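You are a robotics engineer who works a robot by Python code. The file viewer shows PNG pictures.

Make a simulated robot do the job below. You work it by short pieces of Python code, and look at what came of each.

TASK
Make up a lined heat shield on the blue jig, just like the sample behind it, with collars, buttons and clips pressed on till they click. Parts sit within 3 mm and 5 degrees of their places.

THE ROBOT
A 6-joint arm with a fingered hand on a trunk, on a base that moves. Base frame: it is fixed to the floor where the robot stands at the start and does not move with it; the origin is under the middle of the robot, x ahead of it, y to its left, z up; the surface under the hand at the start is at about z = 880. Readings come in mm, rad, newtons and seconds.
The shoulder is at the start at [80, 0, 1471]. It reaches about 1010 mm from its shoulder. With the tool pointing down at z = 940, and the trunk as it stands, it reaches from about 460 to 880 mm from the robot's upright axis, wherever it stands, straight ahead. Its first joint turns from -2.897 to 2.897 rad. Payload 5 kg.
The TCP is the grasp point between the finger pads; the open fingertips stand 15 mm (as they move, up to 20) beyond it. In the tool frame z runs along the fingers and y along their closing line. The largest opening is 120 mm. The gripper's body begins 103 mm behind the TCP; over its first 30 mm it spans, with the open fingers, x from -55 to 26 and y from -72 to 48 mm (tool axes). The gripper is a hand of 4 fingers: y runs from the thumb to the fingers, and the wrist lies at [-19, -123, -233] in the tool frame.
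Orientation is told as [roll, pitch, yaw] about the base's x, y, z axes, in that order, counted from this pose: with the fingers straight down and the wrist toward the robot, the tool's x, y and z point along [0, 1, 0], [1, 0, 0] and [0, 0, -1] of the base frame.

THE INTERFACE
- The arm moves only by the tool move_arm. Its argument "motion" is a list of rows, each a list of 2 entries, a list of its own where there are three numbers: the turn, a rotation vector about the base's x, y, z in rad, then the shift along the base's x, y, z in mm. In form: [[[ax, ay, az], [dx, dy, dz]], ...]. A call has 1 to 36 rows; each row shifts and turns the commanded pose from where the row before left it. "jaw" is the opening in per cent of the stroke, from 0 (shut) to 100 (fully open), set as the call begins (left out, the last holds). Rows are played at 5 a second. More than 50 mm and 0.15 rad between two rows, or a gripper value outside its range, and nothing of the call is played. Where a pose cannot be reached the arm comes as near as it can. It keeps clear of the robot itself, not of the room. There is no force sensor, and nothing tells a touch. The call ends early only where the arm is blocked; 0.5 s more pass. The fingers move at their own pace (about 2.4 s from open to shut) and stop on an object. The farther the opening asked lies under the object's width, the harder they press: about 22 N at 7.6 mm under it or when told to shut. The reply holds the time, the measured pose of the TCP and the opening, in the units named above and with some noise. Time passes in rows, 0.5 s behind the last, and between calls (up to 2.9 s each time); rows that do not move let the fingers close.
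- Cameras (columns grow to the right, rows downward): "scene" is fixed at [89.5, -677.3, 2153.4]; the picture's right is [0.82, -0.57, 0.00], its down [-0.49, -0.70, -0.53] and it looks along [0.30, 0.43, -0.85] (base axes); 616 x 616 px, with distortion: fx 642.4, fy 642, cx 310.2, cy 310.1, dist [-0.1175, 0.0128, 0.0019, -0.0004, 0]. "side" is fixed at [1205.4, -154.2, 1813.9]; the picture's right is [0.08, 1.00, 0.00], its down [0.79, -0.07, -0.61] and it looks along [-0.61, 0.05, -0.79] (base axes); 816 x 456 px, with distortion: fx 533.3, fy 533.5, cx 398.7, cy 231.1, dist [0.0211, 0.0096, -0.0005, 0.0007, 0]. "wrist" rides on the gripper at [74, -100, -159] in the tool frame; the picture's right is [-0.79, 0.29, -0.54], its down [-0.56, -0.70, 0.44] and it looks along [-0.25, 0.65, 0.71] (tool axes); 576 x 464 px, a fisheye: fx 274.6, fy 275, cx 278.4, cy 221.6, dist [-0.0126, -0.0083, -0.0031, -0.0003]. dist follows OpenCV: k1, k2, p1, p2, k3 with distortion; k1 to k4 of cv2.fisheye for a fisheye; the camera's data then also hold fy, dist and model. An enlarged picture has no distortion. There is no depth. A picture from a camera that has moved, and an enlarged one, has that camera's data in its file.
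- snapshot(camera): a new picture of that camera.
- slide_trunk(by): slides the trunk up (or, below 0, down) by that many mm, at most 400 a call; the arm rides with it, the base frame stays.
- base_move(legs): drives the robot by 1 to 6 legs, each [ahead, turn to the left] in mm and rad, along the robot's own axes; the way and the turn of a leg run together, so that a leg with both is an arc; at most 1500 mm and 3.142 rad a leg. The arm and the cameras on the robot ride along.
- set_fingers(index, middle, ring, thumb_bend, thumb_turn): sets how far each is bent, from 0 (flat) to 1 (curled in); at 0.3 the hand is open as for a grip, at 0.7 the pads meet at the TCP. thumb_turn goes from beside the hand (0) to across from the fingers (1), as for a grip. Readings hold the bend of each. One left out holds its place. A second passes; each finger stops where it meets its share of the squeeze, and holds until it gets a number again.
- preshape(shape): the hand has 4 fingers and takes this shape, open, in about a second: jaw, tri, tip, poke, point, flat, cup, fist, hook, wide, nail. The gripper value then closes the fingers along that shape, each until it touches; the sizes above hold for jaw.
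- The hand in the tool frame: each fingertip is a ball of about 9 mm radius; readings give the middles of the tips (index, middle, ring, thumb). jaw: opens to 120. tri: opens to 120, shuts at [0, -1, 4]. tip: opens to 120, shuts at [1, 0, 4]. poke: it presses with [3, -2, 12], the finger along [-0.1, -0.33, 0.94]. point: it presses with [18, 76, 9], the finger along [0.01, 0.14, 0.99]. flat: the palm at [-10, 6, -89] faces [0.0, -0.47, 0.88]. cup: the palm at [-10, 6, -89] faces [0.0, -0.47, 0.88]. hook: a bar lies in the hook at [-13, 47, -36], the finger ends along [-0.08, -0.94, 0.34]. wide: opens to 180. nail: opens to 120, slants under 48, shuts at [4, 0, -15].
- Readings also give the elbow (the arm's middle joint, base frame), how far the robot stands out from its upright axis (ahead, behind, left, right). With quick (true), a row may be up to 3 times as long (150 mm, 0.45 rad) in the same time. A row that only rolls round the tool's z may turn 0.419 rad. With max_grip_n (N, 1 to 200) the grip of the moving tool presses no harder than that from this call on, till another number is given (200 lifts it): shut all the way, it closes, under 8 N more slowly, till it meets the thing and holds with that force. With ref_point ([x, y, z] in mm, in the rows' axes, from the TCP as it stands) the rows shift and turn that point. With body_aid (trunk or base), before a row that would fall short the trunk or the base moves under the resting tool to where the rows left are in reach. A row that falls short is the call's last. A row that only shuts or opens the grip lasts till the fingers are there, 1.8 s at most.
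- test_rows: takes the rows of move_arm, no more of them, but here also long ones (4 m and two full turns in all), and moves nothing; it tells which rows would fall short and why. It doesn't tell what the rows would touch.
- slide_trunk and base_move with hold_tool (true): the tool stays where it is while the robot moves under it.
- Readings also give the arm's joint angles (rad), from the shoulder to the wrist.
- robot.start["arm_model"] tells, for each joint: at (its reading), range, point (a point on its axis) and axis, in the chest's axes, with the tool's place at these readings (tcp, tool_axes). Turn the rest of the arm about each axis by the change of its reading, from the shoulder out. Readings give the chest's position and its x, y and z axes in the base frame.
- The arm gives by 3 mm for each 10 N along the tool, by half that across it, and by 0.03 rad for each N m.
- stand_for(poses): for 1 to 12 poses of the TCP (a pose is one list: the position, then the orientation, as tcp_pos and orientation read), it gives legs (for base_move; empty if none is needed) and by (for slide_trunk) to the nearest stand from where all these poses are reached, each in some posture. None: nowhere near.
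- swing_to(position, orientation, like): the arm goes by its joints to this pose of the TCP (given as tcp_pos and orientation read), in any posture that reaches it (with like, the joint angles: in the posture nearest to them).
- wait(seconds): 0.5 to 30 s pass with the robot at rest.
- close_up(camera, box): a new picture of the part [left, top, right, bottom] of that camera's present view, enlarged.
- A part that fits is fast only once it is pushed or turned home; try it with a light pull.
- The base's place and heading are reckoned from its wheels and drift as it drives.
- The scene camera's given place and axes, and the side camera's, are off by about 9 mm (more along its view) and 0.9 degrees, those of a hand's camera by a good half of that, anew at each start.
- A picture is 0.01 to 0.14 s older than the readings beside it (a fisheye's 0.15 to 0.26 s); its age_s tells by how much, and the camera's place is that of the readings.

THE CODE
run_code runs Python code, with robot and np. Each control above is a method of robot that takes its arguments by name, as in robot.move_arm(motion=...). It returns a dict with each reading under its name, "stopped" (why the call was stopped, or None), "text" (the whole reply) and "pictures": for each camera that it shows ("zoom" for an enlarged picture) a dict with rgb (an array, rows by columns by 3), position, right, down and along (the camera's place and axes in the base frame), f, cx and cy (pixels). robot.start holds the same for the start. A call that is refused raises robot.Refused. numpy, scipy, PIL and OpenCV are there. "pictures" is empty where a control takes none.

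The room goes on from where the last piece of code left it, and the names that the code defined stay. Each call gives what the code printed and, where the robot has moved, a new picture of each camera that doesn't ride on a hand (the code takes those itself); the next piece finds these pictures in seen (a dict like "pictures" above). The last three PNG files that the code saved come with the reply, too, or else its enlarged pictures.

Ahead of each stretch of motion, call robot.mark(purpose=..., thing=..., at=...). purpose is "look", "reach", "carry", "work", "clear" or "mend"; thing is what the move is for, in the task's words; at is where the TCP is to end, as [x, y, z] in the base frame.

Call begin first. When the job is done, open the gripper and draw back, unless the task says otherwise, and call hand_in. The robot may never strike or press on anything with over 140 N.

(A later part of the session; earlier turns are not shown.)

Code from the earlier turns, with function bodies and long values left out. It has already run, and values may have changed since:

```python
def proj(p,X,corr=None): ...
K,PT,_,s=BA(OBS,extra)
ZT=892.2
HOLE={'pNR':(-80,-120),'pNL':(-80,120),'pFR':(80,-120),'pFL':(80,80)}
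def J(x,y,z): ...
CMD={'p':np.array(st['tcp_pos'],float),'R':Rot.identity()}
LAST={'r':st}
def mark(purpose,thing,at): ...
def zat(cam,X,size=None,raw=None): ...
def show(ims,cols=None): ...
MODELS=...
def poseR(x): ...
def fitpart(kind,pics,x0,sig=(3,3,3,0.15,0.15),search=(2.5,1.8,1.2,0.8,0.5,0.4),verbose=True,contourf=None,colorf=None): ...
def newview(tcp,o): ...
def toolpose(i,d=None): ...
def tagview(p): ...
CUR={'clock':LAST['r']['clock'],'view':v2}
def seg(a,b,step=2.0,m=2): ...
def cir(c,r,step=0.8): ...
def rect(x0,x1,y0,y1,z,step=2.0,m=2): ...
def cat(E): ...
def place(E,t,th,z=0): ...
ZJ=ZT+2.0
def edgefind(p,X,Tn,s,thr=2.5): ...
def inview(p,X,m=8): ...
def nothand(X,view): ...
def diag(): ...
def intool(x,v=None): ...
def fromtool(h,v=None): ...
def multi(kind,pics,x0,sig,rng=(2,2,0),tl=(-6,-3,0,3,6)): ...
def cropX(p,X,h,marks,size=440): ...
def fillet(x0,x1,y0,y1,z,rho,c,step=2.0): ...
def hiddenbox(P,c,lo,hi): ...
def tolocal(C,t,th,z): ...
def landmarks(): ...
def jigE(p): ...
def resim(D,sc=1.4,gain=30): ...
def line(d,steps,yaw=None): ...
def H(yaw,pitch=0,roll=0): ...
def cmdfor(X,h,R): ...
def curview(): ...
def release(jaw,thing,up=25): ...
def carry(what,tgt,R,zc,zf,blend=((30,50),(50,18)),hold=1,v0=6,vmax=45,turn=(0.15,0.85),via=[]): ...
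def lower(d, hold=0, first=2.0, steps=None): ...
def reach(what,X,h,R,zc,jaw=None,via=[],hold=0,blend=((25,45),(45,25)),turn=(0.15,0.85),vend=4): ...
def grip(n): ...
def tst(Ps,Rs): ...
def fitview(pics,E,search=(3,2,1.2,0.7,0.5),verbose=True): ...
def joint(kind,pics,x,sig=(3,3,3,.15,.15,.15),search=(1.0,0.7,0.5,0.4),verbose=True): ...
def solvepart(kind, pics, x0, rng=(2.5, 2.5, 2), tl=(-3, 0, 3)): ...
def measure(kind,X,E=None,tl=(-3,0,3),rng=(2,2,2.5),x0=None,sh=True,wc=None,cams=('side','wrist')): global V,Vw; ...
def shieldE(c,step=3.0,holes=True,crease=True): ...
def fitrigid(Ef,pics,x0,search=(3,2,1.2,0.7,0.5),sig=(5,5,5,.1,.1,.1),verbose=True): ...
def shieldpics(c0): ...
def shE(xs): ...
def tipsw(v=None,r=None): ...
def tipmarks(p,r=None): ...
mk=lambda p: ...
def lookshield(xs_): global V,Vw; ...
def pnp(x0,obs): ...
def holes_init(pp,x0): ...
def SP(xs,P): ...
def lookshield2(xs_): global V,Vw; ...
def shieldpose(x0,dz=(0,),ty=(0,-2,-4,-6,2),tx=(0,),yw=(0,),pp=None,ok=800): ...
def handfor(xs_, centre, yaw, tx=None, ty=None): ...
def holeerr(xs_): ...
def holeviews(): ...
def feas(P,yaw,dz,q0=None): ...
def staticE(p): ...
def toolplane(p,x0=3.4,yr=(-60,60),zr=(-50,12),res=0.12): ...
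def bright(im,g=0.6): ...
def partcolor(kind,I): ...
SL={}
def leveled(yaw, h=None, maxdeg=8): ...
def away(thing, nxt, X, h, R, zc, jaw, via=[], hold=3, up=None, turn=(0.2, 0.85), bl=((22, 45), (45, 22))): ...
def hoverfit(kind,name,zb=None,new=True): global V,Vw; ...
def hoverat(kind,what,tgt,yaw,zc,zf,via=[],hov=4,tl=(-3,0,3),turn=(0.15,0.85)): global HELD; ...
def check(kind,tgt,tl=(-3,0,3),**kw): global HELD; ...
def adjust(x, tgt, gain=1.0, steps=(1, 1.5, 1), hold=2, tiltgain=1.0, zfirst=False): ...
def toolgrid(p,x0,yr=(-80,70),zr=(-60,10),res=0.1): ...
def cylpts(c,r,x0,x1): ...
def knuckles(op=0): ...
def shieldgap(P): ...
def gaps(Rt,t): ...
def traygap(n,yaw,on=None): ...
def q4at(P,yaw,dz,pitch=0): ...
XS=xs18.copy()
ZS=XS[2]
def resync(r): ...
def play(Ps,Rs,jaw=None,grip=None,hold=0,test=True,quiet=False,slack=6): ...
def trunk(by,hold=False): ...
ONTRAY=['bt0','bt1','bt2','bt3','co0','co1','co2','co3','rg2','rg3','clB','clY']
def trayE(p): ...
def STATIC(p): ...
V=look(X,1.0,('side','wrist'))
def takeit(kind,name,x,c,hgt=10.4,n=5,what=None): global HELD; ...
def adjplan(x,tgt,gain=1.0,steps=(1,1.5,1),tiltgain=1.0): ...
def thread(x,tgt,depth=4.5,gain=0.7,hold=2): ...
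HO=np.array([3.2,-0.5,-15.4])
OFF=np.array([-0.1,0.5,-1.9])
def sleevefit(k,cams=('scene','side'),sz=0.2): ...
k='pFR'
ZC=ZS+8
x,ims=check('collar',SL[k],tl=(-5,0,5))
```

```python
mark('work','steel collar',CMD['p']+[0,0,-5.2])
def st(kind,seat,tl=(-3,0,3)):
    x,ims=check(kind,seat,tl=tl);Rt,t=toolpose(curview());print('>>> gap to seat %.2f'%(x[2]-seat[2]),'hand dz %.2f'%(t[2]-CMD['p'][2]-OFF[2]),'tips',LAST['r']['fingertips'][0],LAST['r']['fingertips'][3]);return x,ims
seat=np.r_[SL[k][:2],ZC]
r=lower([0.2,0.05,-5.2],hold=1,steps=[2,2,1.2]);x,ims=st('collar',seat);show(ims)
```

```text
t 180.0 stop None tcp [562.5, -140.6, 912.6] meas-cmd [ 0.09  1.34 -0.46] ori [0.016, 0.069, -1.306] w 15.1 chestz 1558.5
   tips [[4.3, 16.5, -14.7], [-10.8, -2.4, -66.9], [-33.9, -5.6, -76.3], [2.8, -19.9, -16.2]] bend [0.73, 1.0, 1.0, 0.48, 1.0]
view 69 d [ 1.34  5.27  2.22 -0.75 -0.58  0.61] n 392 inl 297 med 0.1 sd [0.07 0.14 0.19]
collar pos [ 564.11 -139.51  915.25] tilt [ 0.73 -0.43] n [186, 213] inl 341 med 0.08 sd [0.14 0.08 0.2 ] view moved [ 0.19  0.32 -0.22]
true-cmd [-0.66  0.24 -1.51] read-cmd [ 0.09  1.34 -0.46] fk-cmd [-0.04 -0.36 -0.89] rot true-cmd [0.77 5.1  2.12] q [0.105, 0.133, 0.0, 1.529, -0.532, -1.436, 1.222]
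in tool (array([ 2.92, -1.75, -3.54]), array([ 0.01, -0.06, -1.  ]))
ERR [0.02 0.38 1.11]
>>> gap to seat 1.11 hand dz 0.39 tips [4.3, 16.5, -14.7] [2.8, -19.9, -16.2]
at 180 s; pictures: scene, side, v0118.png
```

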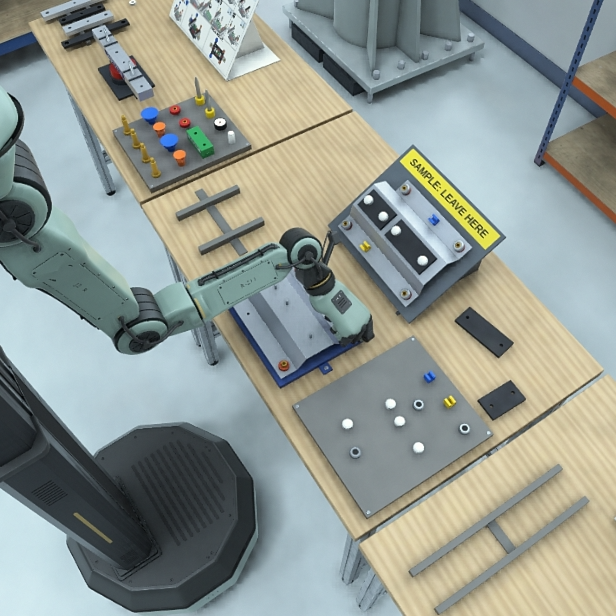

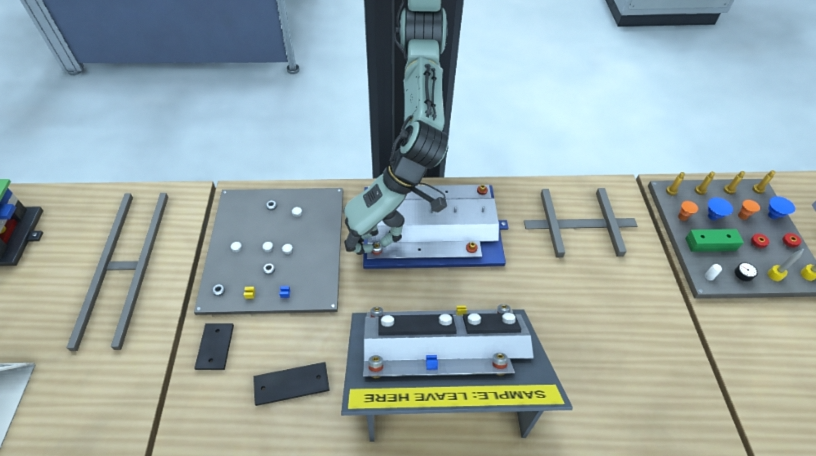

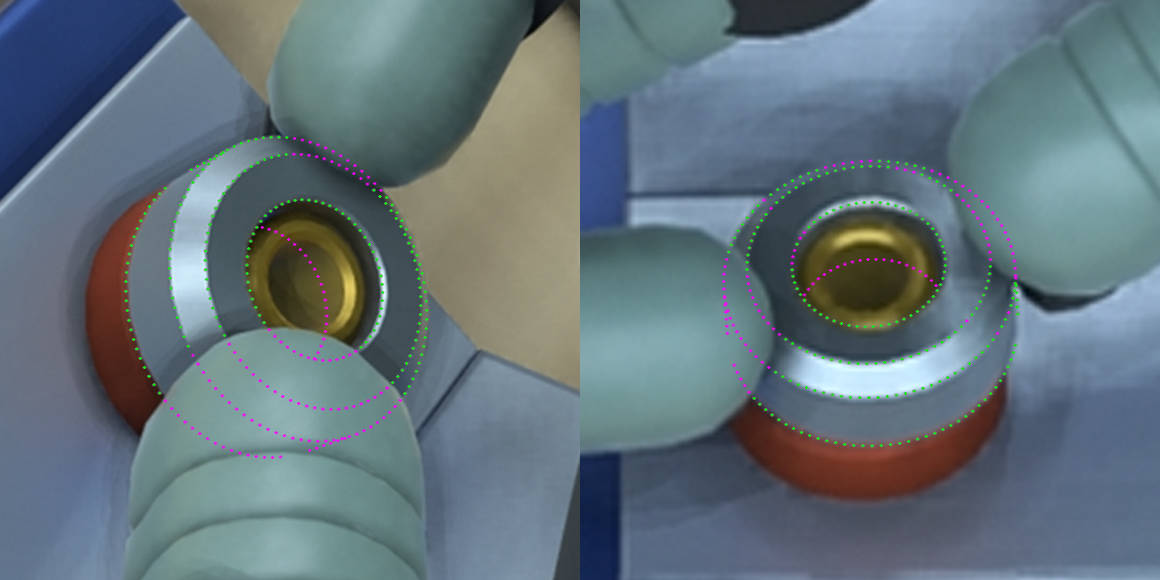

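```python
p0=CMD['p'];r=play([p0+[0,0,-1.5],p0+[0,0,-3]],[CMD['R']]*2,jaw=0,grip=10,hold=1,test=False);x,ims=st('collar',seat);show(ims)
```

```text
t 180.7 stop None tcp [561.7, -142.0, 910.0] meas-cmd [-0.71 -0.06 -0.06] ori [0.02, 0.07, -1.307] w 15.2 chestz 1558.4
   tips [[3.8, 15.8, -15.4], [-11.4, -3.1, -68.6], [-34.2, -5.0, -77.3], [3.2, -20.2, -16.6]] bend [0.73, 1.0, 1.0, 0.48, 1.0]
view 70 d [ 0.76  4.16  2.35 -0.65 -0.57  2.78] n 399 inl 290 med 0.1 sd [0.07 0.15 0.22]
collar pos [ 563.98 -139.85  914.44] tilt [ 0.53 -0.44] n [186, 215] inl 333 med 0.08 sd [0.14 0.08 0.2 ] view moved [ 0.13  0.23 -0.2 ]
true-cmd [-0.62  0.16  0.68] read-cmd [-0.71 -0.06 -0.06] fk-cmd [-0.38 -0.22 -0.49] rot true-cmd [0.3  3.68 2.27] q [0.105, 0.133, 0.0, 1.522, -0.532, -1.431, 1.225]
in tool (array([ 2.7 , -1.54, -3.56]), array([ 0.01, -0.06, -1.  ]))
ERR [-0.11  0.04  0.29]
>>> gap to seat 0.29 hand dz 2.58 tips [3.8, 15.8, -15.4] [3.2, -20.2, -16.6]
at 181 s; pictures: scene, side, v0119.png
```

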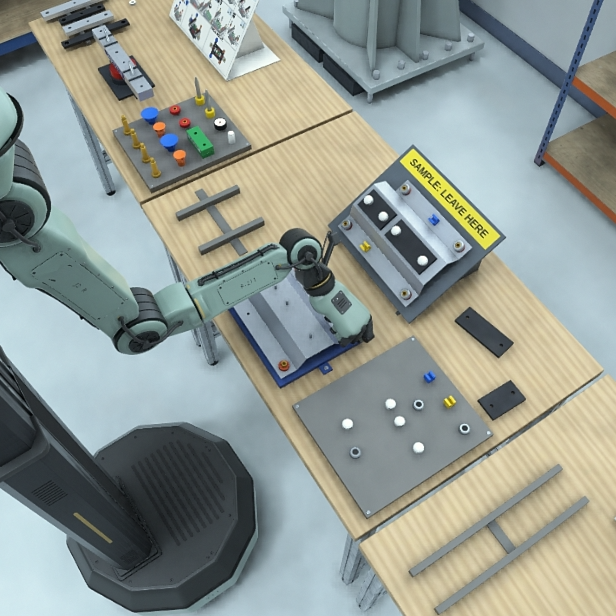

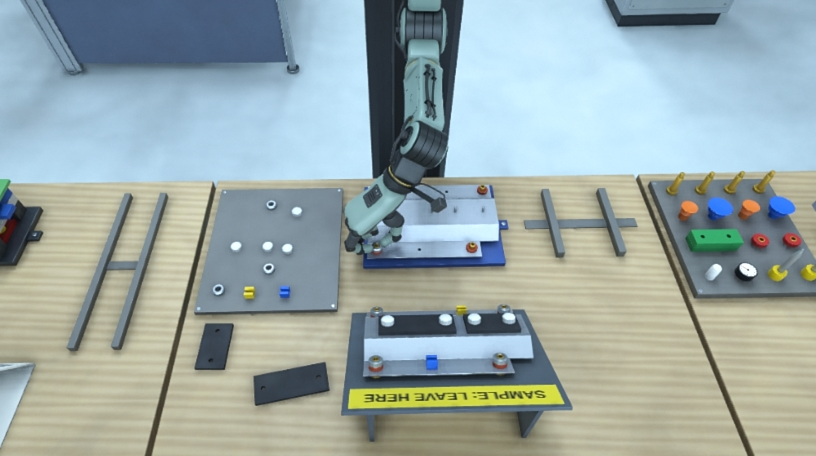

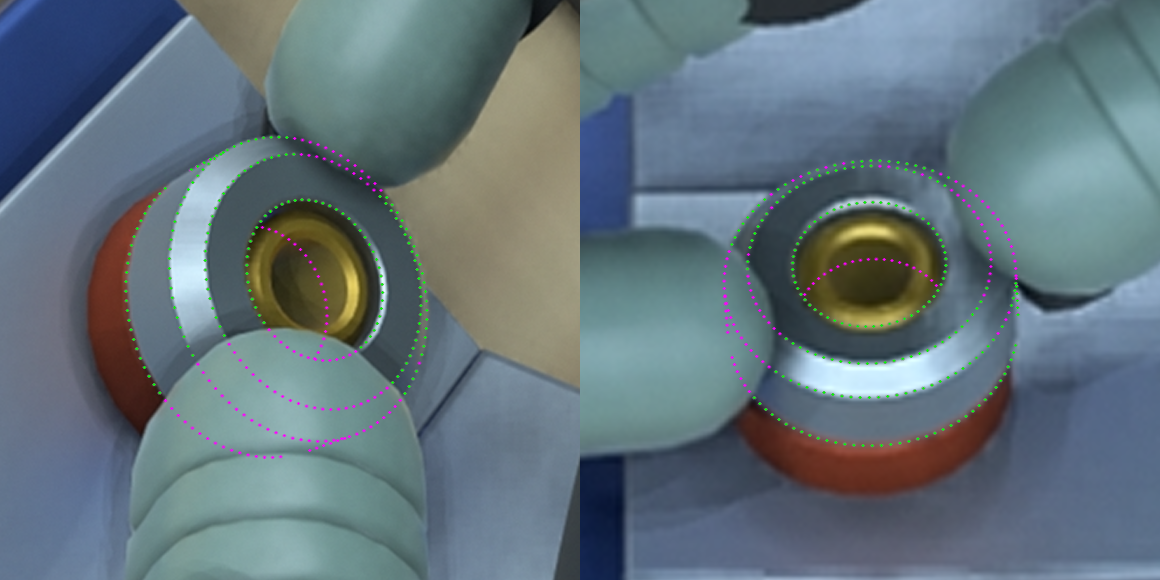

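```python
p0=CMD['p'];r=play([p0+[0,0,-2],p0+[0,0,-4]],[CMD['R']]*2,hold=1,test=False);x,ims=st('collar',seat)
S=[cropX(zat(c_,PT['ss0']),PT['ss0'],24,[],580) for c_ in('side','scene')]
show(ims+S,2)
```

```text
t 181.4 stop None tcp [561.7, -141.9, 909.7] meas-cmd [-0.71  0.04  3.64] ori [0.022, 0.069, -1.307] w 16.1 chestz 1558.9
   tips [[3.8, 15.8, -15.4], [-11.4, -3.1, -68.6], [-34.2, -5.0, -77.3], [3.2, -20.2, -16.6]] bend [0.73, 1.0, 1.0, 0.48, 1.0]
view 71 d [ 2.85 -2.72  6.48 -0.35  2.23  3.1 ] n 214 inl 130 med 0.19 sd [0.1  0.41 0.42]
collar pos [ 564.04 -137.01  910.54] tilt [ 1.12 -0.66] n [185, 112] inl 237 med 0.1 sd [0.18 0.09 0.27] view moved [ 0.06  0.54 -0.29]
true-cmd [-0.39  3.27  0.91] read-cmd [-0.71  0.04  3.64] fk-cmd [-0.09 -0.68  3.57] rot true-cmd [ 1.77 -4.18  6.22] q [0.105, 0.133, 0.0, 1.52, -0.534, -1.428, 1.227]
in tool (array([ 2.49, -1.3 , -3.42]), array([ 0.01, -0.05, -1.  ]))
ERR [-0.05  2.88 -3.61]
>>> gap to seat -3.61 hand dz 2.81 tips [3.8, 15.8, -15.4] [3.2, -20.2, -16.6]
at 181 s; pictures: scene, side, v0120.png
```

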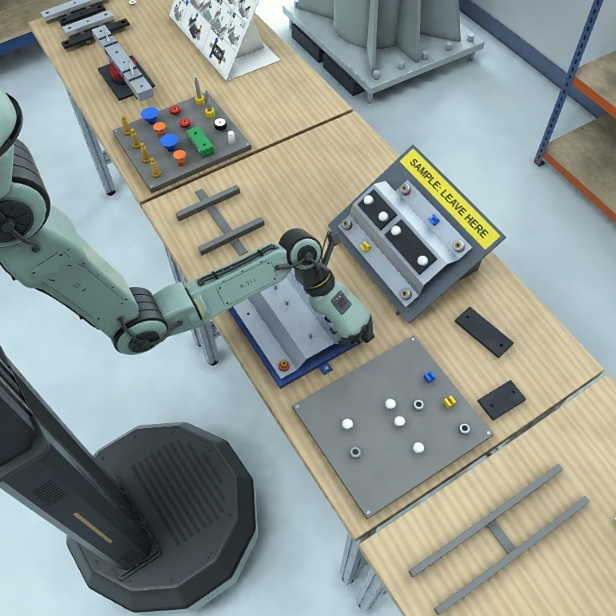

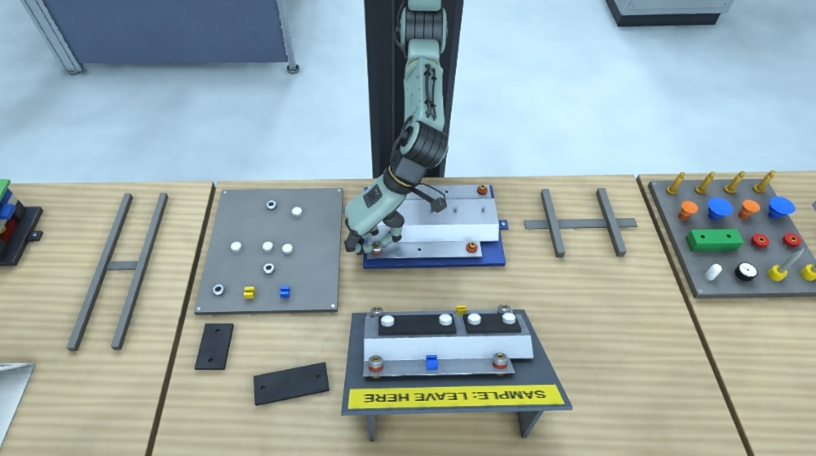

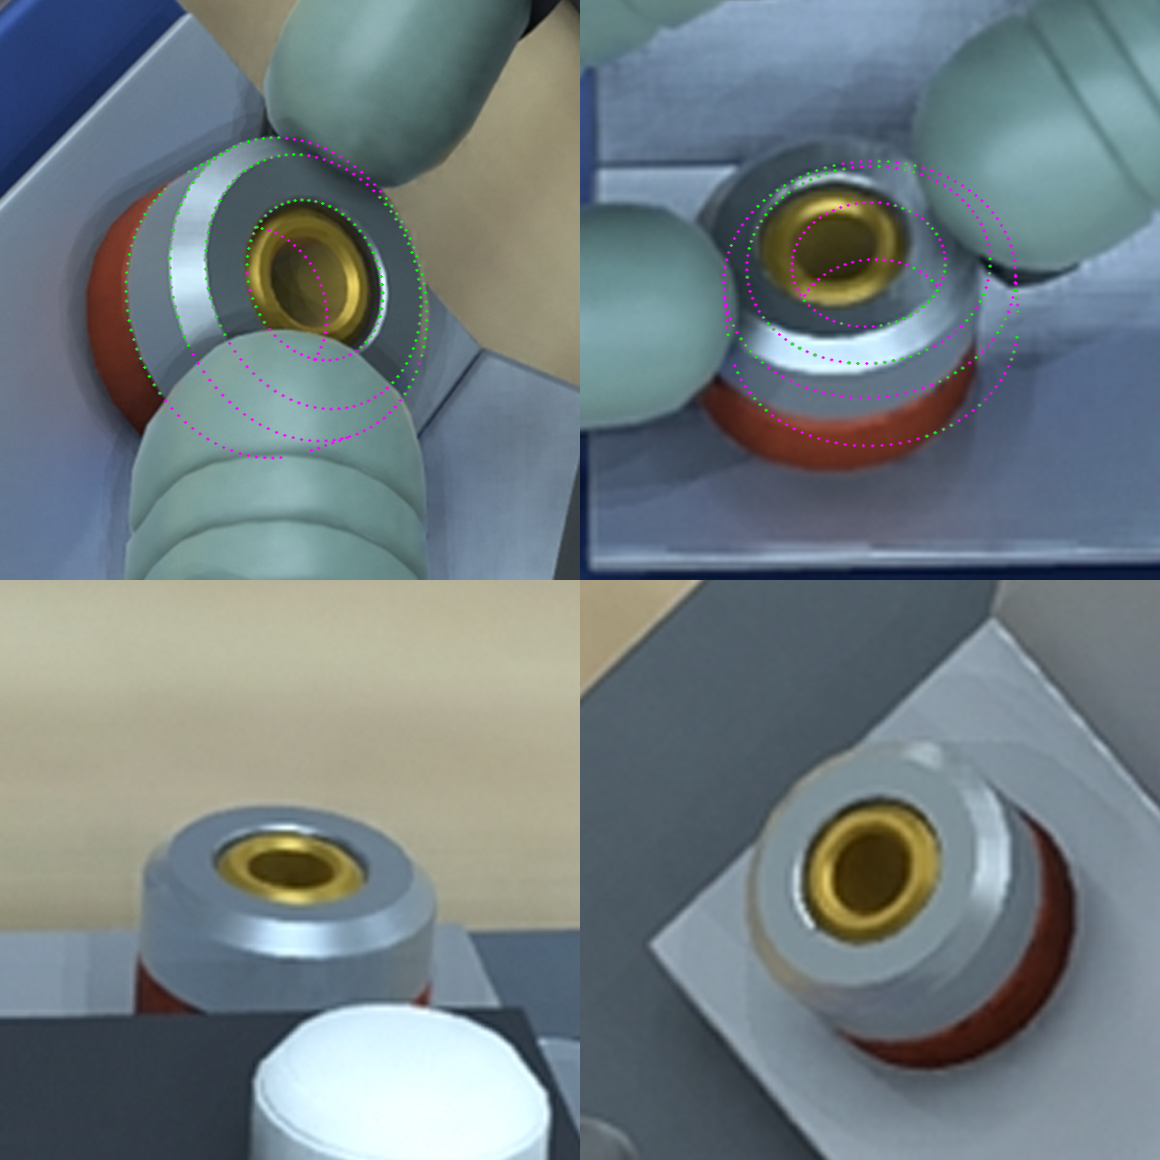

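```python
def curview():
    r=LAST['r']
    if CUR['clock']!=r['clock']:
        p=CMD['p']+OFF;d=np.array(r['tcp_pos'])-[0.3,0.7,-0.1]-p;p=p+np.where(np.abs(d)>1.5,d,0.4*d)
        CUR['clock']=r['clock'];CUR['view']=newview(p,CMD['R'].as_euler('xyz'))
    return CUR['view']
CUR['clock']=None;HELD=(np.array([2.7,-1.54,-3.56]),np.array([0.01,-0.06,-1.]))
x,ims=st('collar',seat)
mark('work','steel collar',CMD['p']+[0,0,9])
p0=CMD['p'];r=play([p0+[0,0,3],p0+[0,0,6.5],p0+[0,0,9]],[CMD['R']]*3,jaw=0,grip=5,hold=2,test=False,slack=9)
x,ims2=st('collar',seat);show(ims+ims2,2)
```

```text
view 72 d [ 0.08  2.15  1.48 -0.51 -0.19  0.48] n 400 inl 303 med 0.09 sd [0.06 0.14 0.19]
collar pos [ 563.82 -139.88  914.16] tilt [ 0.46 -0.58] n [184, 216] inl 333 med 0.08 sd [0.14 0.08 0.19] view moved [ 0.17  0.27 -0.19]
true-cmd [-0.8   0.11  4.04] read-cmd [-0.71  0.04  3.64] fk-cmd [-0.09 -0.68  3.57] rot true-cmd [-0.4   1.96  1.39] q [0.105, 0.133, 0.0, 1.52, -0.534, -1.428, 1.227]
in tool (array([ 2.74, -1.57, -3.91]), array([ 0.01, -0.06, -1.  ]))
ERR [-0.27  0.01  0.01]
>>> gap to seat 0.01 hand dz 5.94 tips [3.8, 15.8, -15.4] [3.2, -20.2, -16.6]
t 182.7 stop None tcp [562.4, -141.6, 912.5] meas-cmd [-0.01  0.34 -2.56] ori [0.017, 0.071, -1.306] w 14.4 chestz 1558.9
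   tips [[4.4, 16.2, -14.0], [-10.8, -3.5, -68.0], [-34.2, -5.0, -77.3], [3.1, -20.0, -15.5]] bend [0.73, 1.0, 1.0, 0.48, 1.0]
view 73 d [ 1.11  5.6   1.9  -0.84 -0.4  -0.85] n 396 inl 291 med 0.11 sd [0.06 0.15 0.17]
collar pos [ 563.73 -139.87  914.79] tilt [ 0.67 -0.32] n [185, 220] inl 335 med 0.08 sd [0.14 0.07 0.2 ] view moved [ 0.11  0.23 -0.09]
true-cmd [-0.92 -0.01 -3.07] read-cmd [-0.01  0.34 -2.56] fk-cmd [-2.    0.02 -3.04] rot true-cmd [0.81 5.58 1.81] q [0.105, 0.131, 0.0, 1.531, -0.531, -1.44, 1.218]
in tool (array([ 2.75, -1.62, -2.65]), array([ 0.01, -0.06, -1.  ]))
ERR [-0.37  0.02  0.64]
>>> gap to seat 0.64 hand dz -1.17 tips [4.4, 16.2, -14.0] [3.1, -20.0, -15.5]
at 183 s; pictures: scene, side, v0121.png
```

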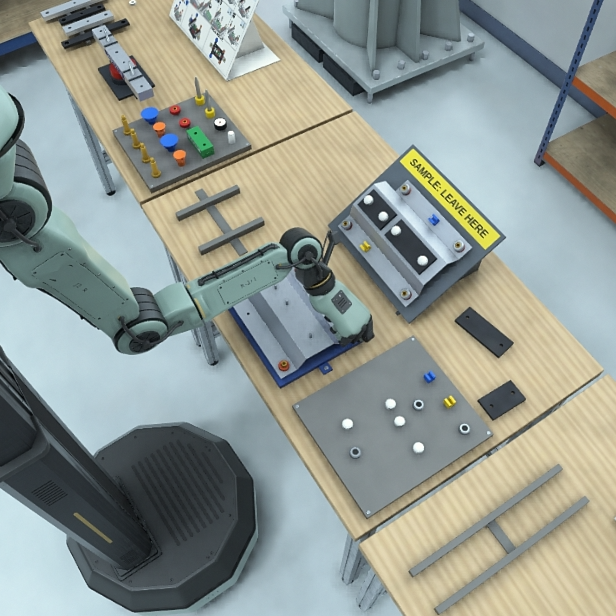

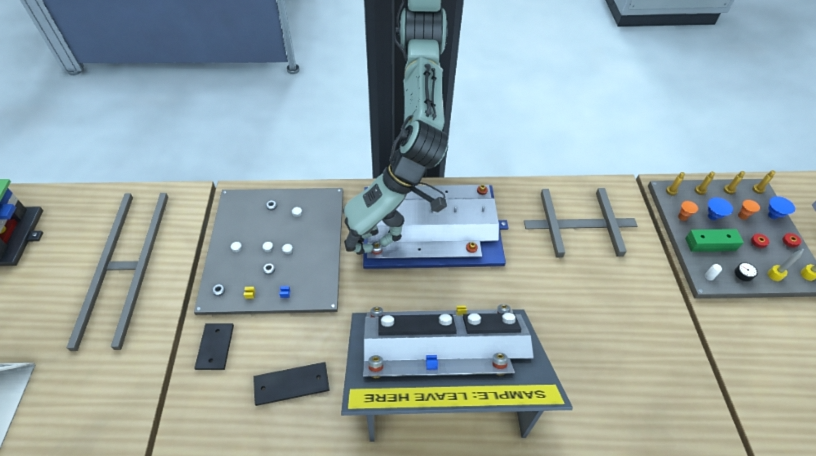

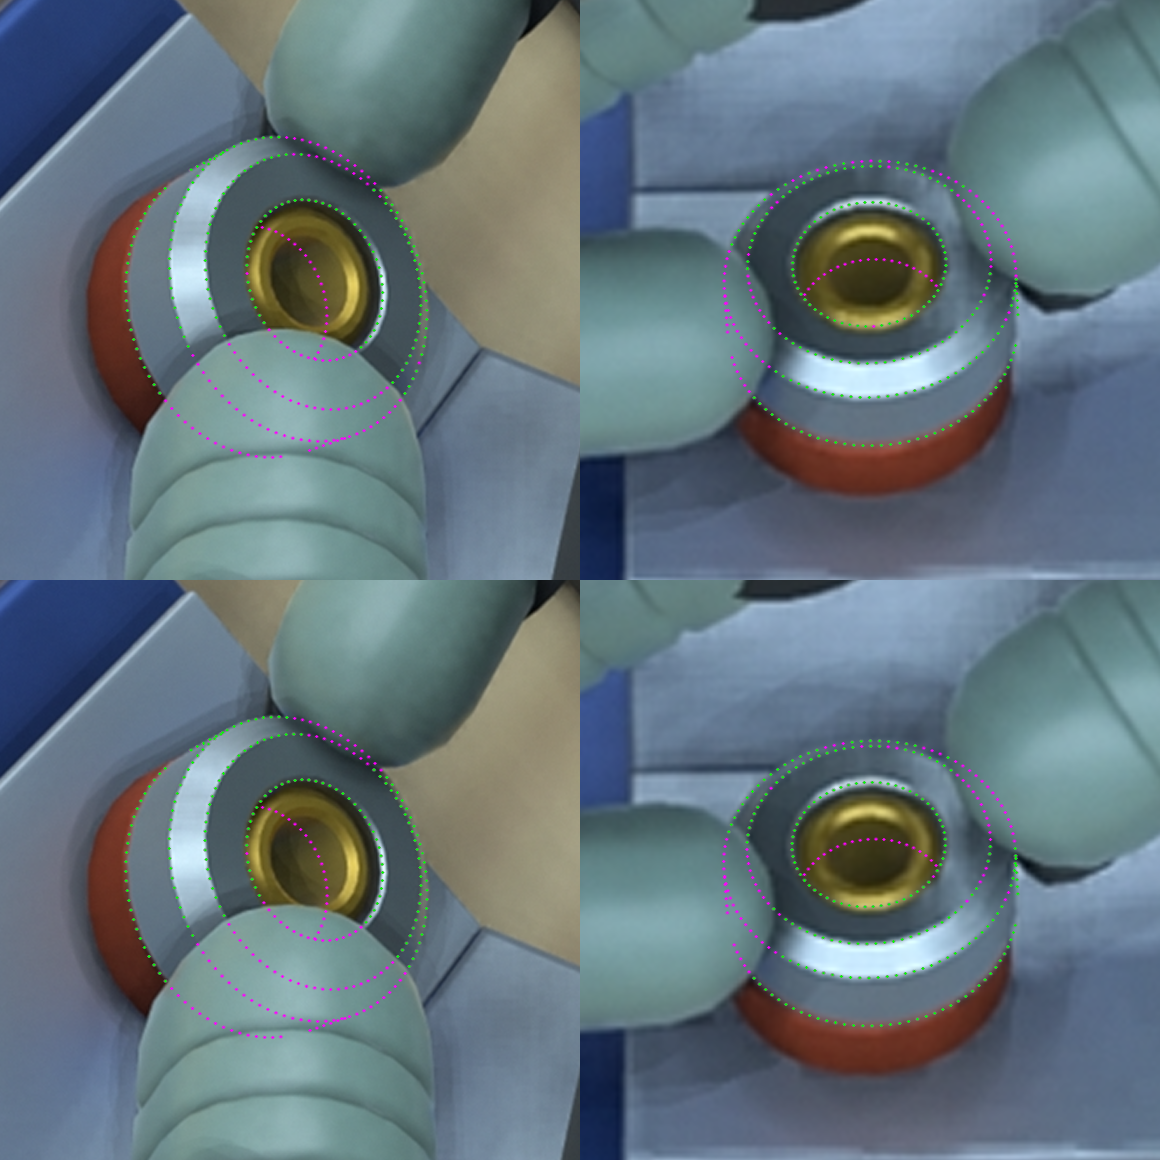

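```python
def tubez(k,pics):
    # height of the sleeve's mouth from its bore edge
    MODELS['mouth']={'poly':MODELS['sleeve']['poly'],'c':[(5.1,29),(3.5,28.4)],'l':[]}
    best=None
    for dz in(0,1,2):
        xx,D=fitpart('mouth',pics,np.r_[SL[k][:2],SL[k][2]-29+dz,0,0],sig=(.3,.3,2,.002,.002),search=(0.8,0.5,0.4),verbose=False,colorf=lambda I:partcolor('sleeve',I))
        r0=np.concatenate([((proj(p,P@poseR(xx).T+xx[:3])-q)*nn).sum(1)/ppm for p,P,q,nn,ppm in D]);s=np.exp(-0.5*(r0/0.15)**2).sum()
        if best is None or s>best[0]: best=(s,xx)
    return best[1][:3]+[0,0,29]-SL[k],round(best[0])
print('sleeve',tubez(k,[V['side'],V['wrist']]))
p0=CMD['p'];r=play([p0+[0,0,1],p0+[0,0,2]],[CMD['R']]*2,hold=2,test=False)
x,ims2=st('collar',seat);print('sleeve',tubez(k,[V['side'],V['wrist']]))
show(ims2+[cropX(V['side'],seat,40,[],580)])
```

```text
sleeve (array([-0.29, -0.06,  0.31]), 110)
t 183.6 stop None tcp [561.9, -141.5, 913.9] meas-cmd [-0.51  0.44 -3.16] ori [0.017, 0.069, -1.306] w 14.4 chestz 1558.9
   tips [[4.4, 16.2, -14.0], [-11.2, -2.6, -66.9], [-34.4, -5.7, -76.2], [3.1, -20.0, -15.5]] bend [0.73, 1.0, 1.0, 0.48, 1.0]
view 74 d [ 1.41  6.26  1.41 -0.37 -0.45 -0.89] n 404 inl 323 med 0.12 sd [0.07 0.16 0.25]
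collar pos [ 563.95 -139.91  916.56] tilt [ 0.55 -0.26] n [181, 215] inl 338 med 0.07 sd [0.15 0.07 0.21] view moved [ 0.07  0.21 -0.08]
true-cmd [-0.69 -0.04 -3.33] read-cmd [-0.51  0.44 -3.16] fk-cmd [-1.62 -0.08 -3.22] rot true-cmd [1.15 5.98 1.3 ] q [0.105, 0.131, 0.0, 1.536, -0.531, -1.443, 1.216]
in tool (array([ 2.74, -1.61, -2.68]), array([ 0.01, -0.06, -1.  ]))
ERR [-0.15 -0.02  2.41]
>>> gap to seat 2.41 hand dz -1.43 tips [4.4, 16.2, -14.0] [3.1, -20.0, -15.5]
sleeve (array([-0.11, -0.1 ,  2.06]), 105)
at 184 s; pictures: scene, side, v0122.png
```

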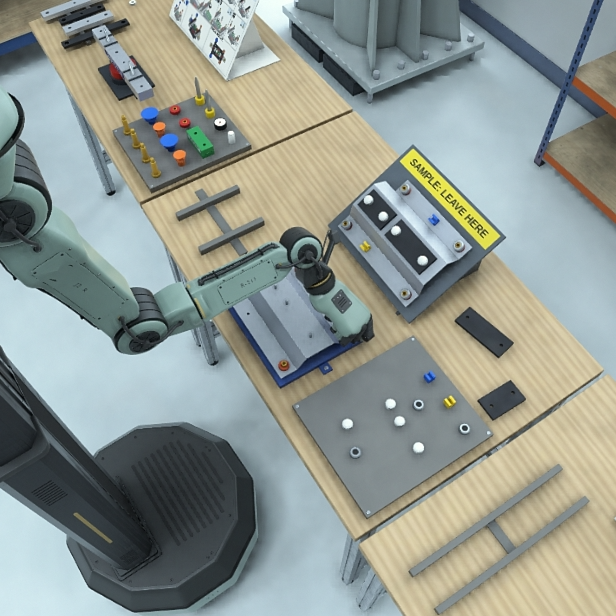

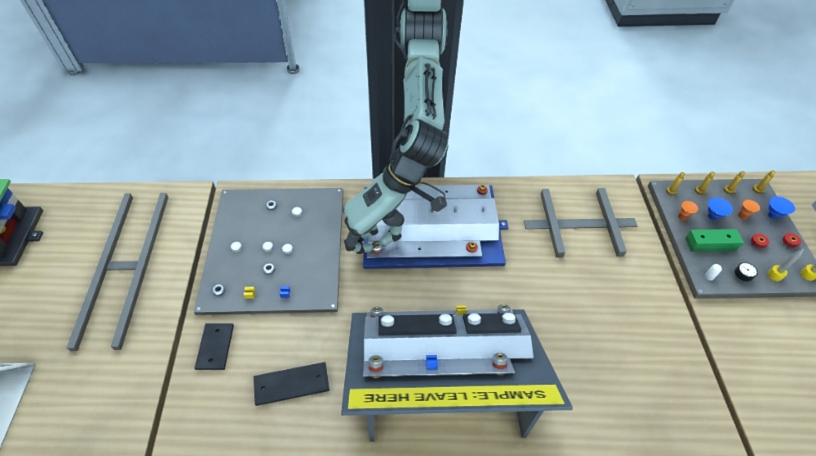

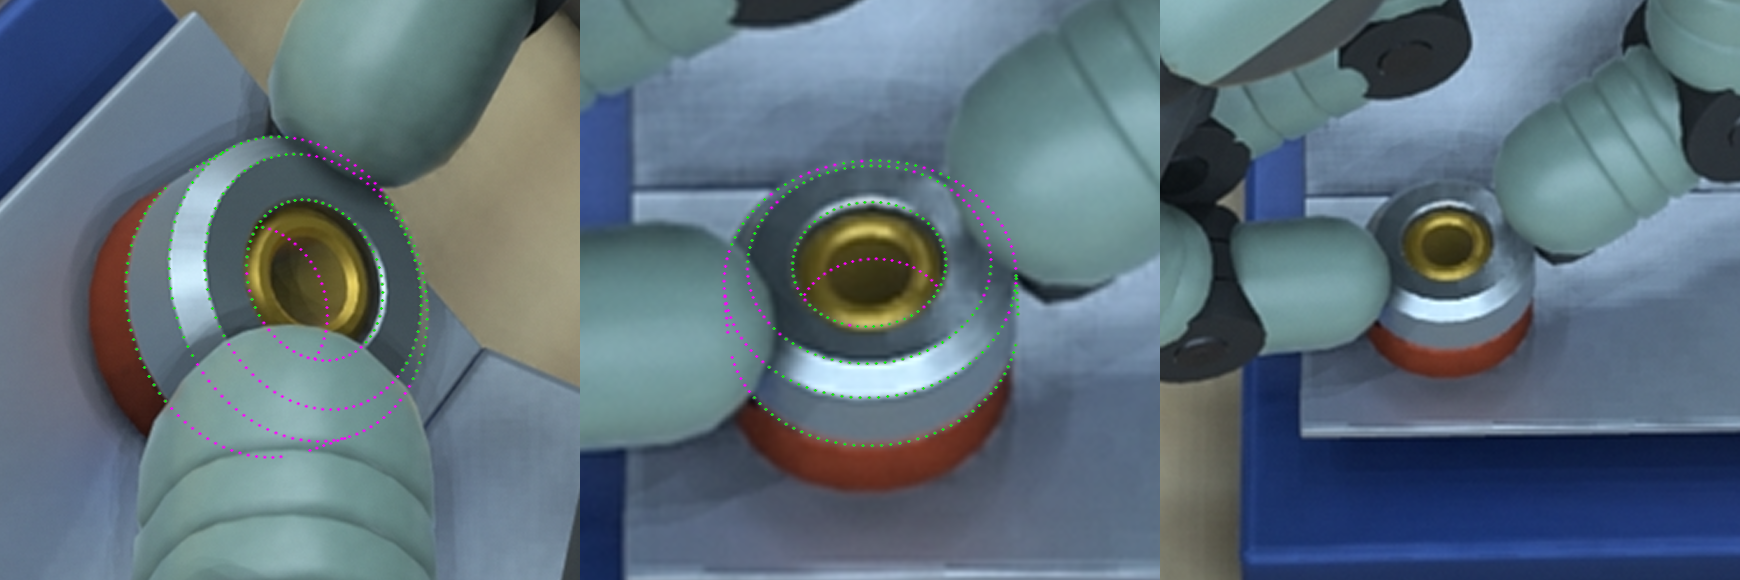

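```python
r=play(*line([0,0,-3.6],[2,1.6]),test=False,quiet=True)
R=H(-76,0.5);SKIP={'co1'}
r=away('steel collar','steel collar',np.r_[PT['co1'][:2],ZT+10.2+8],HO,R,945,27,turn=(0.2,0.8),bl=((18,40),(40,22)))
x,c,ims=hoverfit('collar','co1')
xs_,D=shieldpose(XS,dz=(0,),ty=(0,));print(xs_[:3]-XS[:3],np.degrees(xs_[3:]-XS[3:]))
Xp=SL['pFR'];show(ims+[cropX(zat(cam,Xp),Xp-[0,0,8],24,[],580) for cam in('side',)])
```

```text
view 75 d [ 5.79  3.13 -0.55 -0.58 -0.24 -0.  ] n 174 inl 139 med 0.09 sd [0.12 0.2  0.23]
collar pos [ 586.46 -365.16  892.18] tilt deg [ 0.02 -0.03] n [281] inl 233 med 0.08 sd [0.04 0.03 0.01] [0.11 0.11]
collar pos [ 586.44 -365.16  892.18] tilt [ 0.06 -0.06] n [275, 278] inl 468 med 0.07 sd [0.04 0.03 0.02] view moved [ 0.2  -0.05  0.18]
true-cmd [-0.89  0.22 -2.11] read-cmd [-0.83  1.24 -2.98] fk-cmd [-1.99  0.5  -2.73] rot true-cmd [ 5.87  6.09 -1.03] q [0.511, 0.379, 0.0, 1.112, -0.506, -1.089, 0.962]
pinch - part [-0.58 -0.32 17.97] tips [2.3, 26.6, -15.3] [2.9, -25.8, -16.3]
pose [490.99 -16.09 906.2 ] [-0.02 -0.04 -3.27] n [189, 248, 543] inl 758 med 0.14 sd [0.03 0.04 0.05] [0.03 0.03 0.02]
score 658
[ 0.44 -0.01  0.06] [-0.02 -0.    0.11]
at 189 s; pictures: scene, side, v0123.png
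```

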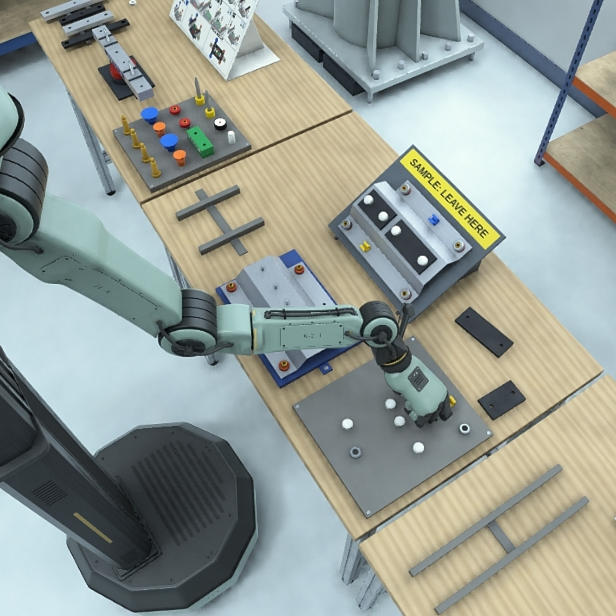

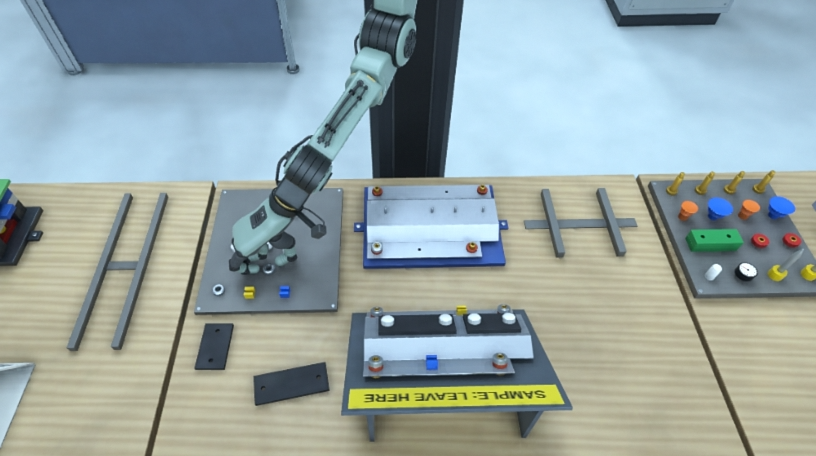

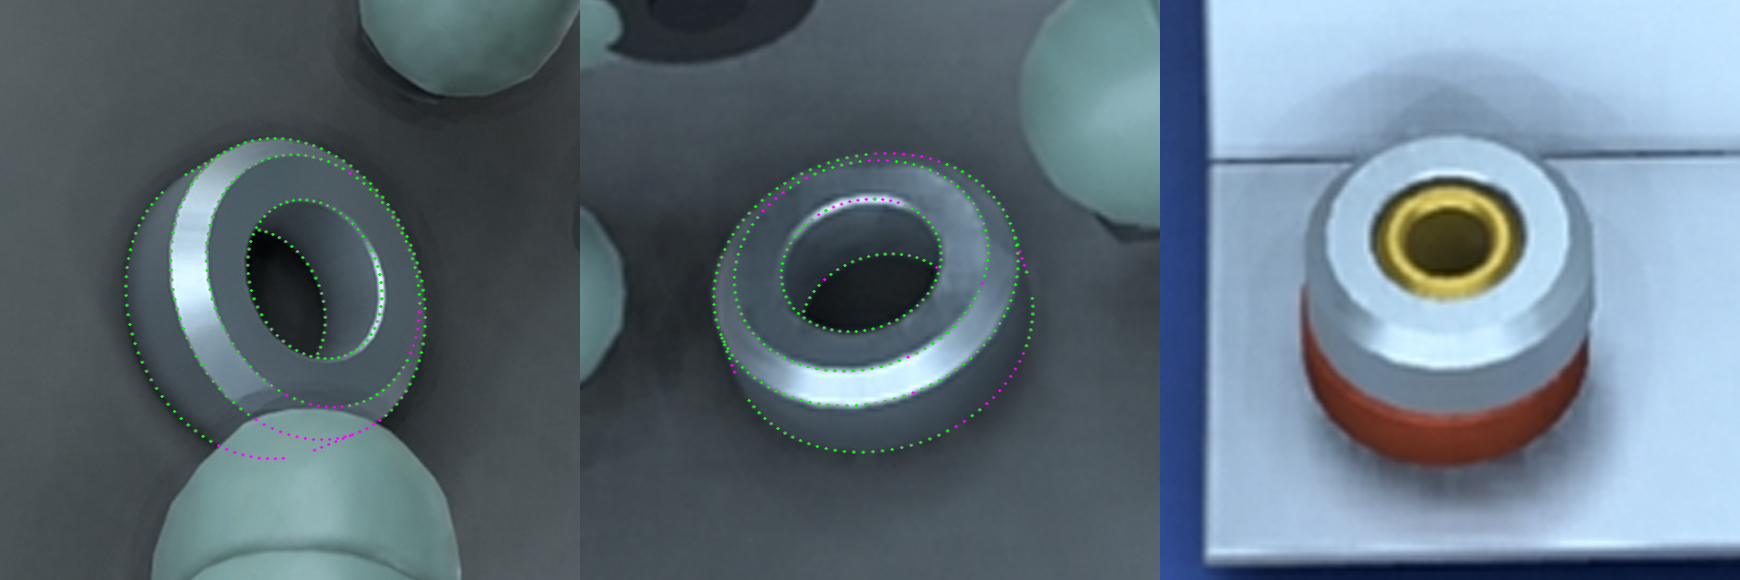

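```python
XS=xs_.copy();OFF=np.array([-0.7,0.2,-2.1])
x,c,ims=takeit('collar','co1',x,c,hgt=10.2);assert LAST['r']['width']<20
ONTRAY.remove('co1');SKIP=set()
k='pFL';SL[k],_=sleevefit(k,sz=0.05)
BIAS=np.array([-0.35,-0.05,0])
HELD=(np.array([HELD[0][0]-0.3,-1.6,-3.2]),np.array([0,-0.06,-1.]))
x,ims2=hoverat('collar','steel collar',SL[k]+BIAS,-73,946,ZC,hov=4.5,tl=(-6,0,6),turn=(0.1,0.8));show(ims+ims2,2)
```

```text
down [ 0.44  0.24 -7.78]
t 189.8 stop None tcp [583.2, -366.3, 887.2] meas-cmd [-0.86  0.19 -1.9 ] ori [-0.004, 0.018, -1.328] w 32.1 chestz 1558.9
   tips [[3.3, 25.1, -14.4], [-11.5, -4.6, -56.2], [-33.7, -8.5, -65.0], [2.9, -25.8, -16.3]] bend [0.71, 0.93, 0.95, 0.48, 1.0]
view 76 d [ 6.17  2.74 -1.57 -0.07  0.19  0.1 ] n 166 inl 133 med 0.11 sd [0.12 0.25 0.33]
collar pos [ 586.43 -365.16  892.18] tilt deg [ 0.01 -0.02] n [282] inl 246 med 0.07 sd [0.04 0.03 0.01] [0.11 0.11]
collar pos [ 586.42 -365.15  892.18] tilt [ 0.06 -0.04] n [287, 283] inl 504 med 0.07 sd [0.04 0.03 0.02] view moved [0.11 0.1  0.25]
true-cmd [-0.84  0.21 -1.63] read-cmd [-0.86  0.19 -1.9 ] fk-cmd [-1.7   0.39 -1.55] rot true-cmd [ 6.1   5.58 -1.95] q [0.51, 0.384, 0.0, 1.084, -0.513, -1.068, 0.976]
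pinch - part [-0.09 -0.1  10.68] tips [3.3, 25.1, -14.4] [2.9, -25.8, -16.3]
tool err [-0.12  0.07 -0.49]
t 191.3 stop None tcp [583.7, -367.5, 889.5] meas-cmd [-0.36 -1.01  0.4 ] ori [-0.002, 0.018, -1.328] w 18.2 chestz 1558.9
   tips [[4.3, 17.0, -14.7], [-11.3, -3.2, -63.5], [-33.0, -8.0, -72.7], [3.6, -20.4, -17.6]] bend [0.73, 0.97, 0.99, 0.48, 1.0]
view 77 d [-0.07 -0.7  -3.48 -0.95  0.35 -0.31] n 114 inl 85 med 0.09 sd [0.14 0.24 0.33]
collar pos [ 584.78 -367.91  892.11] tilt [-3.54 -0.76] n [211, 118] inl 261 med 0.09 sd [0.19 0.11 0.29] view moved [-0.11 -0.44  0.26]
true-cmd [-1.74 -1.8   0.45] read-cmd [-0.36 -1.01  0.4 ] fk-cmd [-1.64  0.22 -0.85] rot true-cmd [ 4.56 -1.09 -1.75] q [0.51, 0.384, 0.0, 1.086, -0.513, -1.07, 0.976]
in tool (array([ 2.48,  0.19, -2.56]), array([ 0.  , -0.08, -1.  ]))
[[ 590.59 -383.95   11.86]
 [ 570.65 -368.73   60.88]
 [ 548.44 -369.4    70.1 ]
 [ 580.93 -347.85   15.24]]
tube pos [575.76  59.6  894.29] tilt deg [0.02 0.01] n [127, 134] inl 216 med 0.08 sd [0.07 0.07 0.04] [0.11 0.11]
pFL [575.76  59.59 923.29] change [-0.01 -0.   -0.  ]
[  0.     3.44 -73.  ]
t 195.1 stop None tcp [574.8, 57.9, 923.5] meas-cmd [ 0.37  0.54 -3.1 ] ori [-0.003, 0.065, -1.272] w 17.0 chestz 1558.9
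   tips [[5.2, 16.6, -13.9], [-10.6, -2.7, -66.3], [-32.8, -5.8, -75.4], [3.6, -20.4, -17.6]] bend [0.73, 1.0, 1.0, 0.48, 1.0]
view 78 d [ 2.03  5.73  0.37 -0.58  0.64  0.31] n 241 inl 181 med 0.1 sd [0.11 0.09 0.17]
collar pos [577.28  60.16 927.64] tilt [-0.52 -0.18] n [208, 229] inl 338 med 0.08 sd [0.12 0.06 0.16] view moved [ 0.45  0.17 -0.26]
true-cmd [-0.52  0.87 -2.41] read-cmd [ 0.37  0.54 -3.1 ] fk-cmd [-0.9   0.61 -2.49] rot true-cmd [0.72 9.01 0.01] q [-0.337, 0.227, 0.0, 1.438, -0.585, -1.674, 1.55]
in tool (array([ 3.75, -1.08, -3.42]), array([-0.01, -0.07, -1.  ]))
ERR [1.86 0.62 4.35]
at 195 s; pictures: scene, side, v0124.png
```

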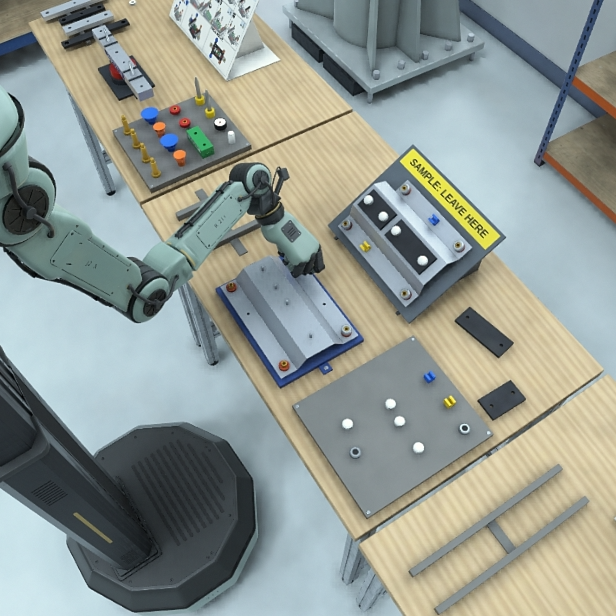

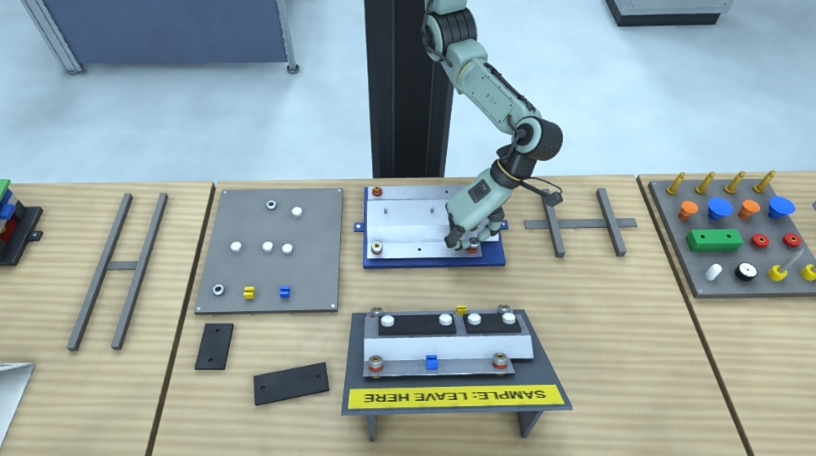

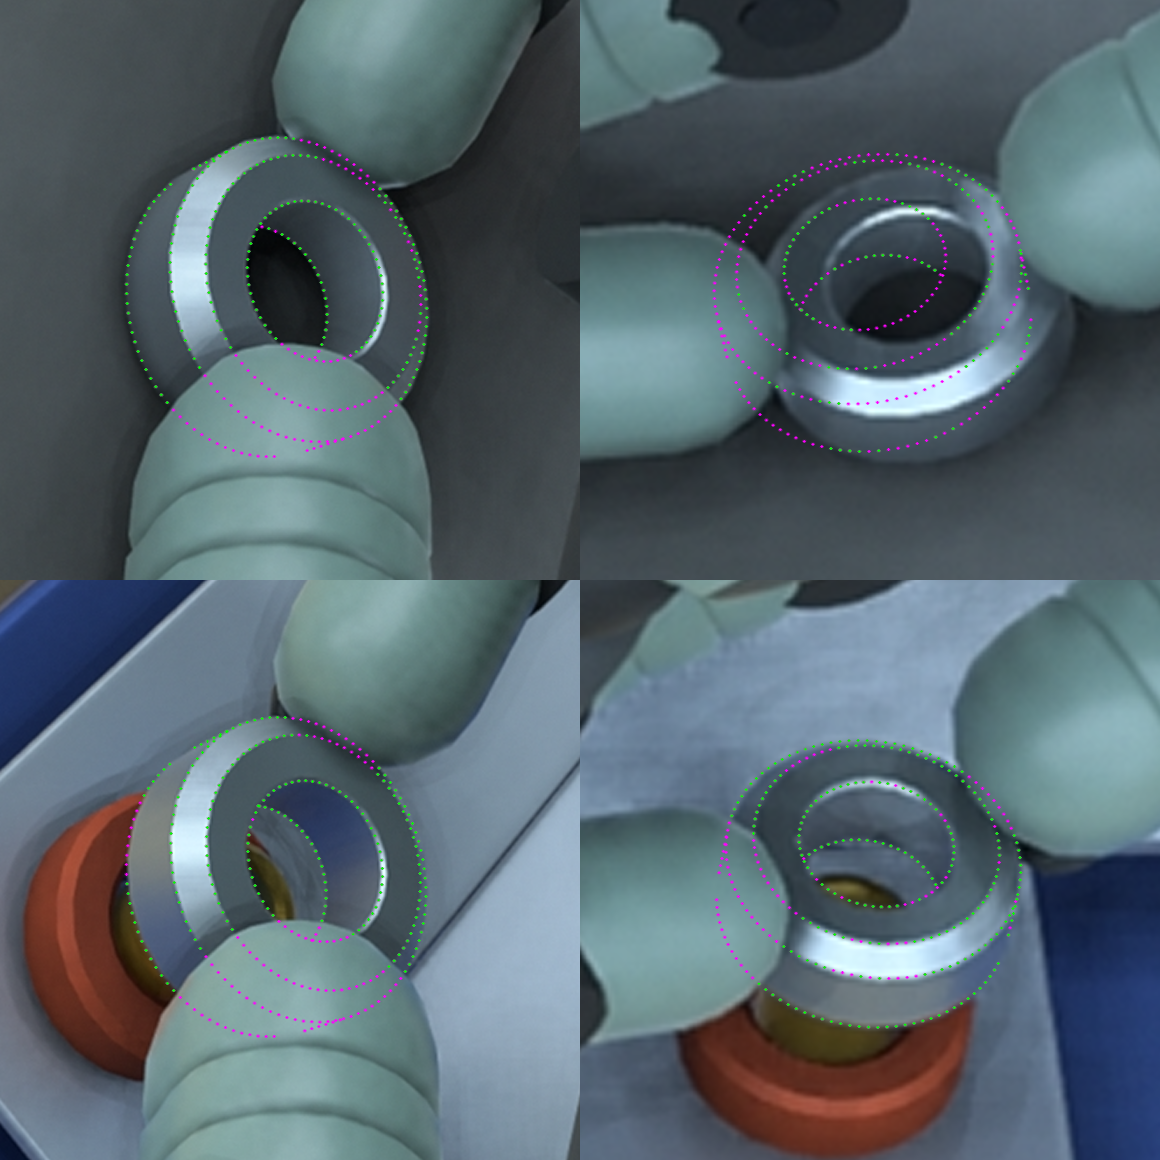

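```python
def curview():
    r=LAST['r']
    if CUR['clock']!=r['clock']:
        p=CMD['p']+OFF;d=np.array(r['tcp_pos'])-[0.3,0.5,-0.1]-p;p=p+np.r_[0.25*d[:2],d[2] if abs(d[2])>2.8 else 0.35*d[2]]
        CUR['clock']=r['clock'];CUR['view']=newview(p,CMD['R'].as_euler('xyz'))
    return CUR['view']
tg=SL[k]+BIAS
r=play(*adjplan(x,tg+[0,0,1.5],gain=0.8,tiltgain=0.0),hold=2,test=False,quiet=True)
x,ims=check('collar',tg)
if np.hypot(*(x[:2]-tg[:2]))<0.8:
    e=x[:3]-tg;r=lower([-0.6*e[0],-0.6*e[1],-(e[2]+3.8)],hold=2,steps=[1.2,2,2]);x,ims2=check('collar',tg,tl=(-5,0,5));ims+=ims2
show(ims,2)
```

```text
view 79 d [1.76 5.53 0.73 0.06 0.64 0.41] n 239 inl 172 med 0.11 sd [0.11 0.09 0.17]
collar pos [576.67  60.01 924.88] tilt [-0.89 -0.65] n [199, 227] inl 342 med 0.08 sd [0.12 0.06 0.16] view moved [ 0.35  0.14 -0.17]
true-cmd [-0.03  1.02 -2.1 ] read-cmd [ 0.66  0.84 -2.85] fk-cmd [ 0.06  0.84 -1.56] rot true-cmd [0.89 7.91 0.42] q [-0.337, 0.225, 0.0, 1.435, -0.585, -1.669, 1.553]
in tool (array([ 4.18, -1.15, -3.19]), array([-0.01, -0.08, -1.  ]))
ERR [1.25 0.47 1.59]
at 196 s; pictures: scene, side, v0125.png
```

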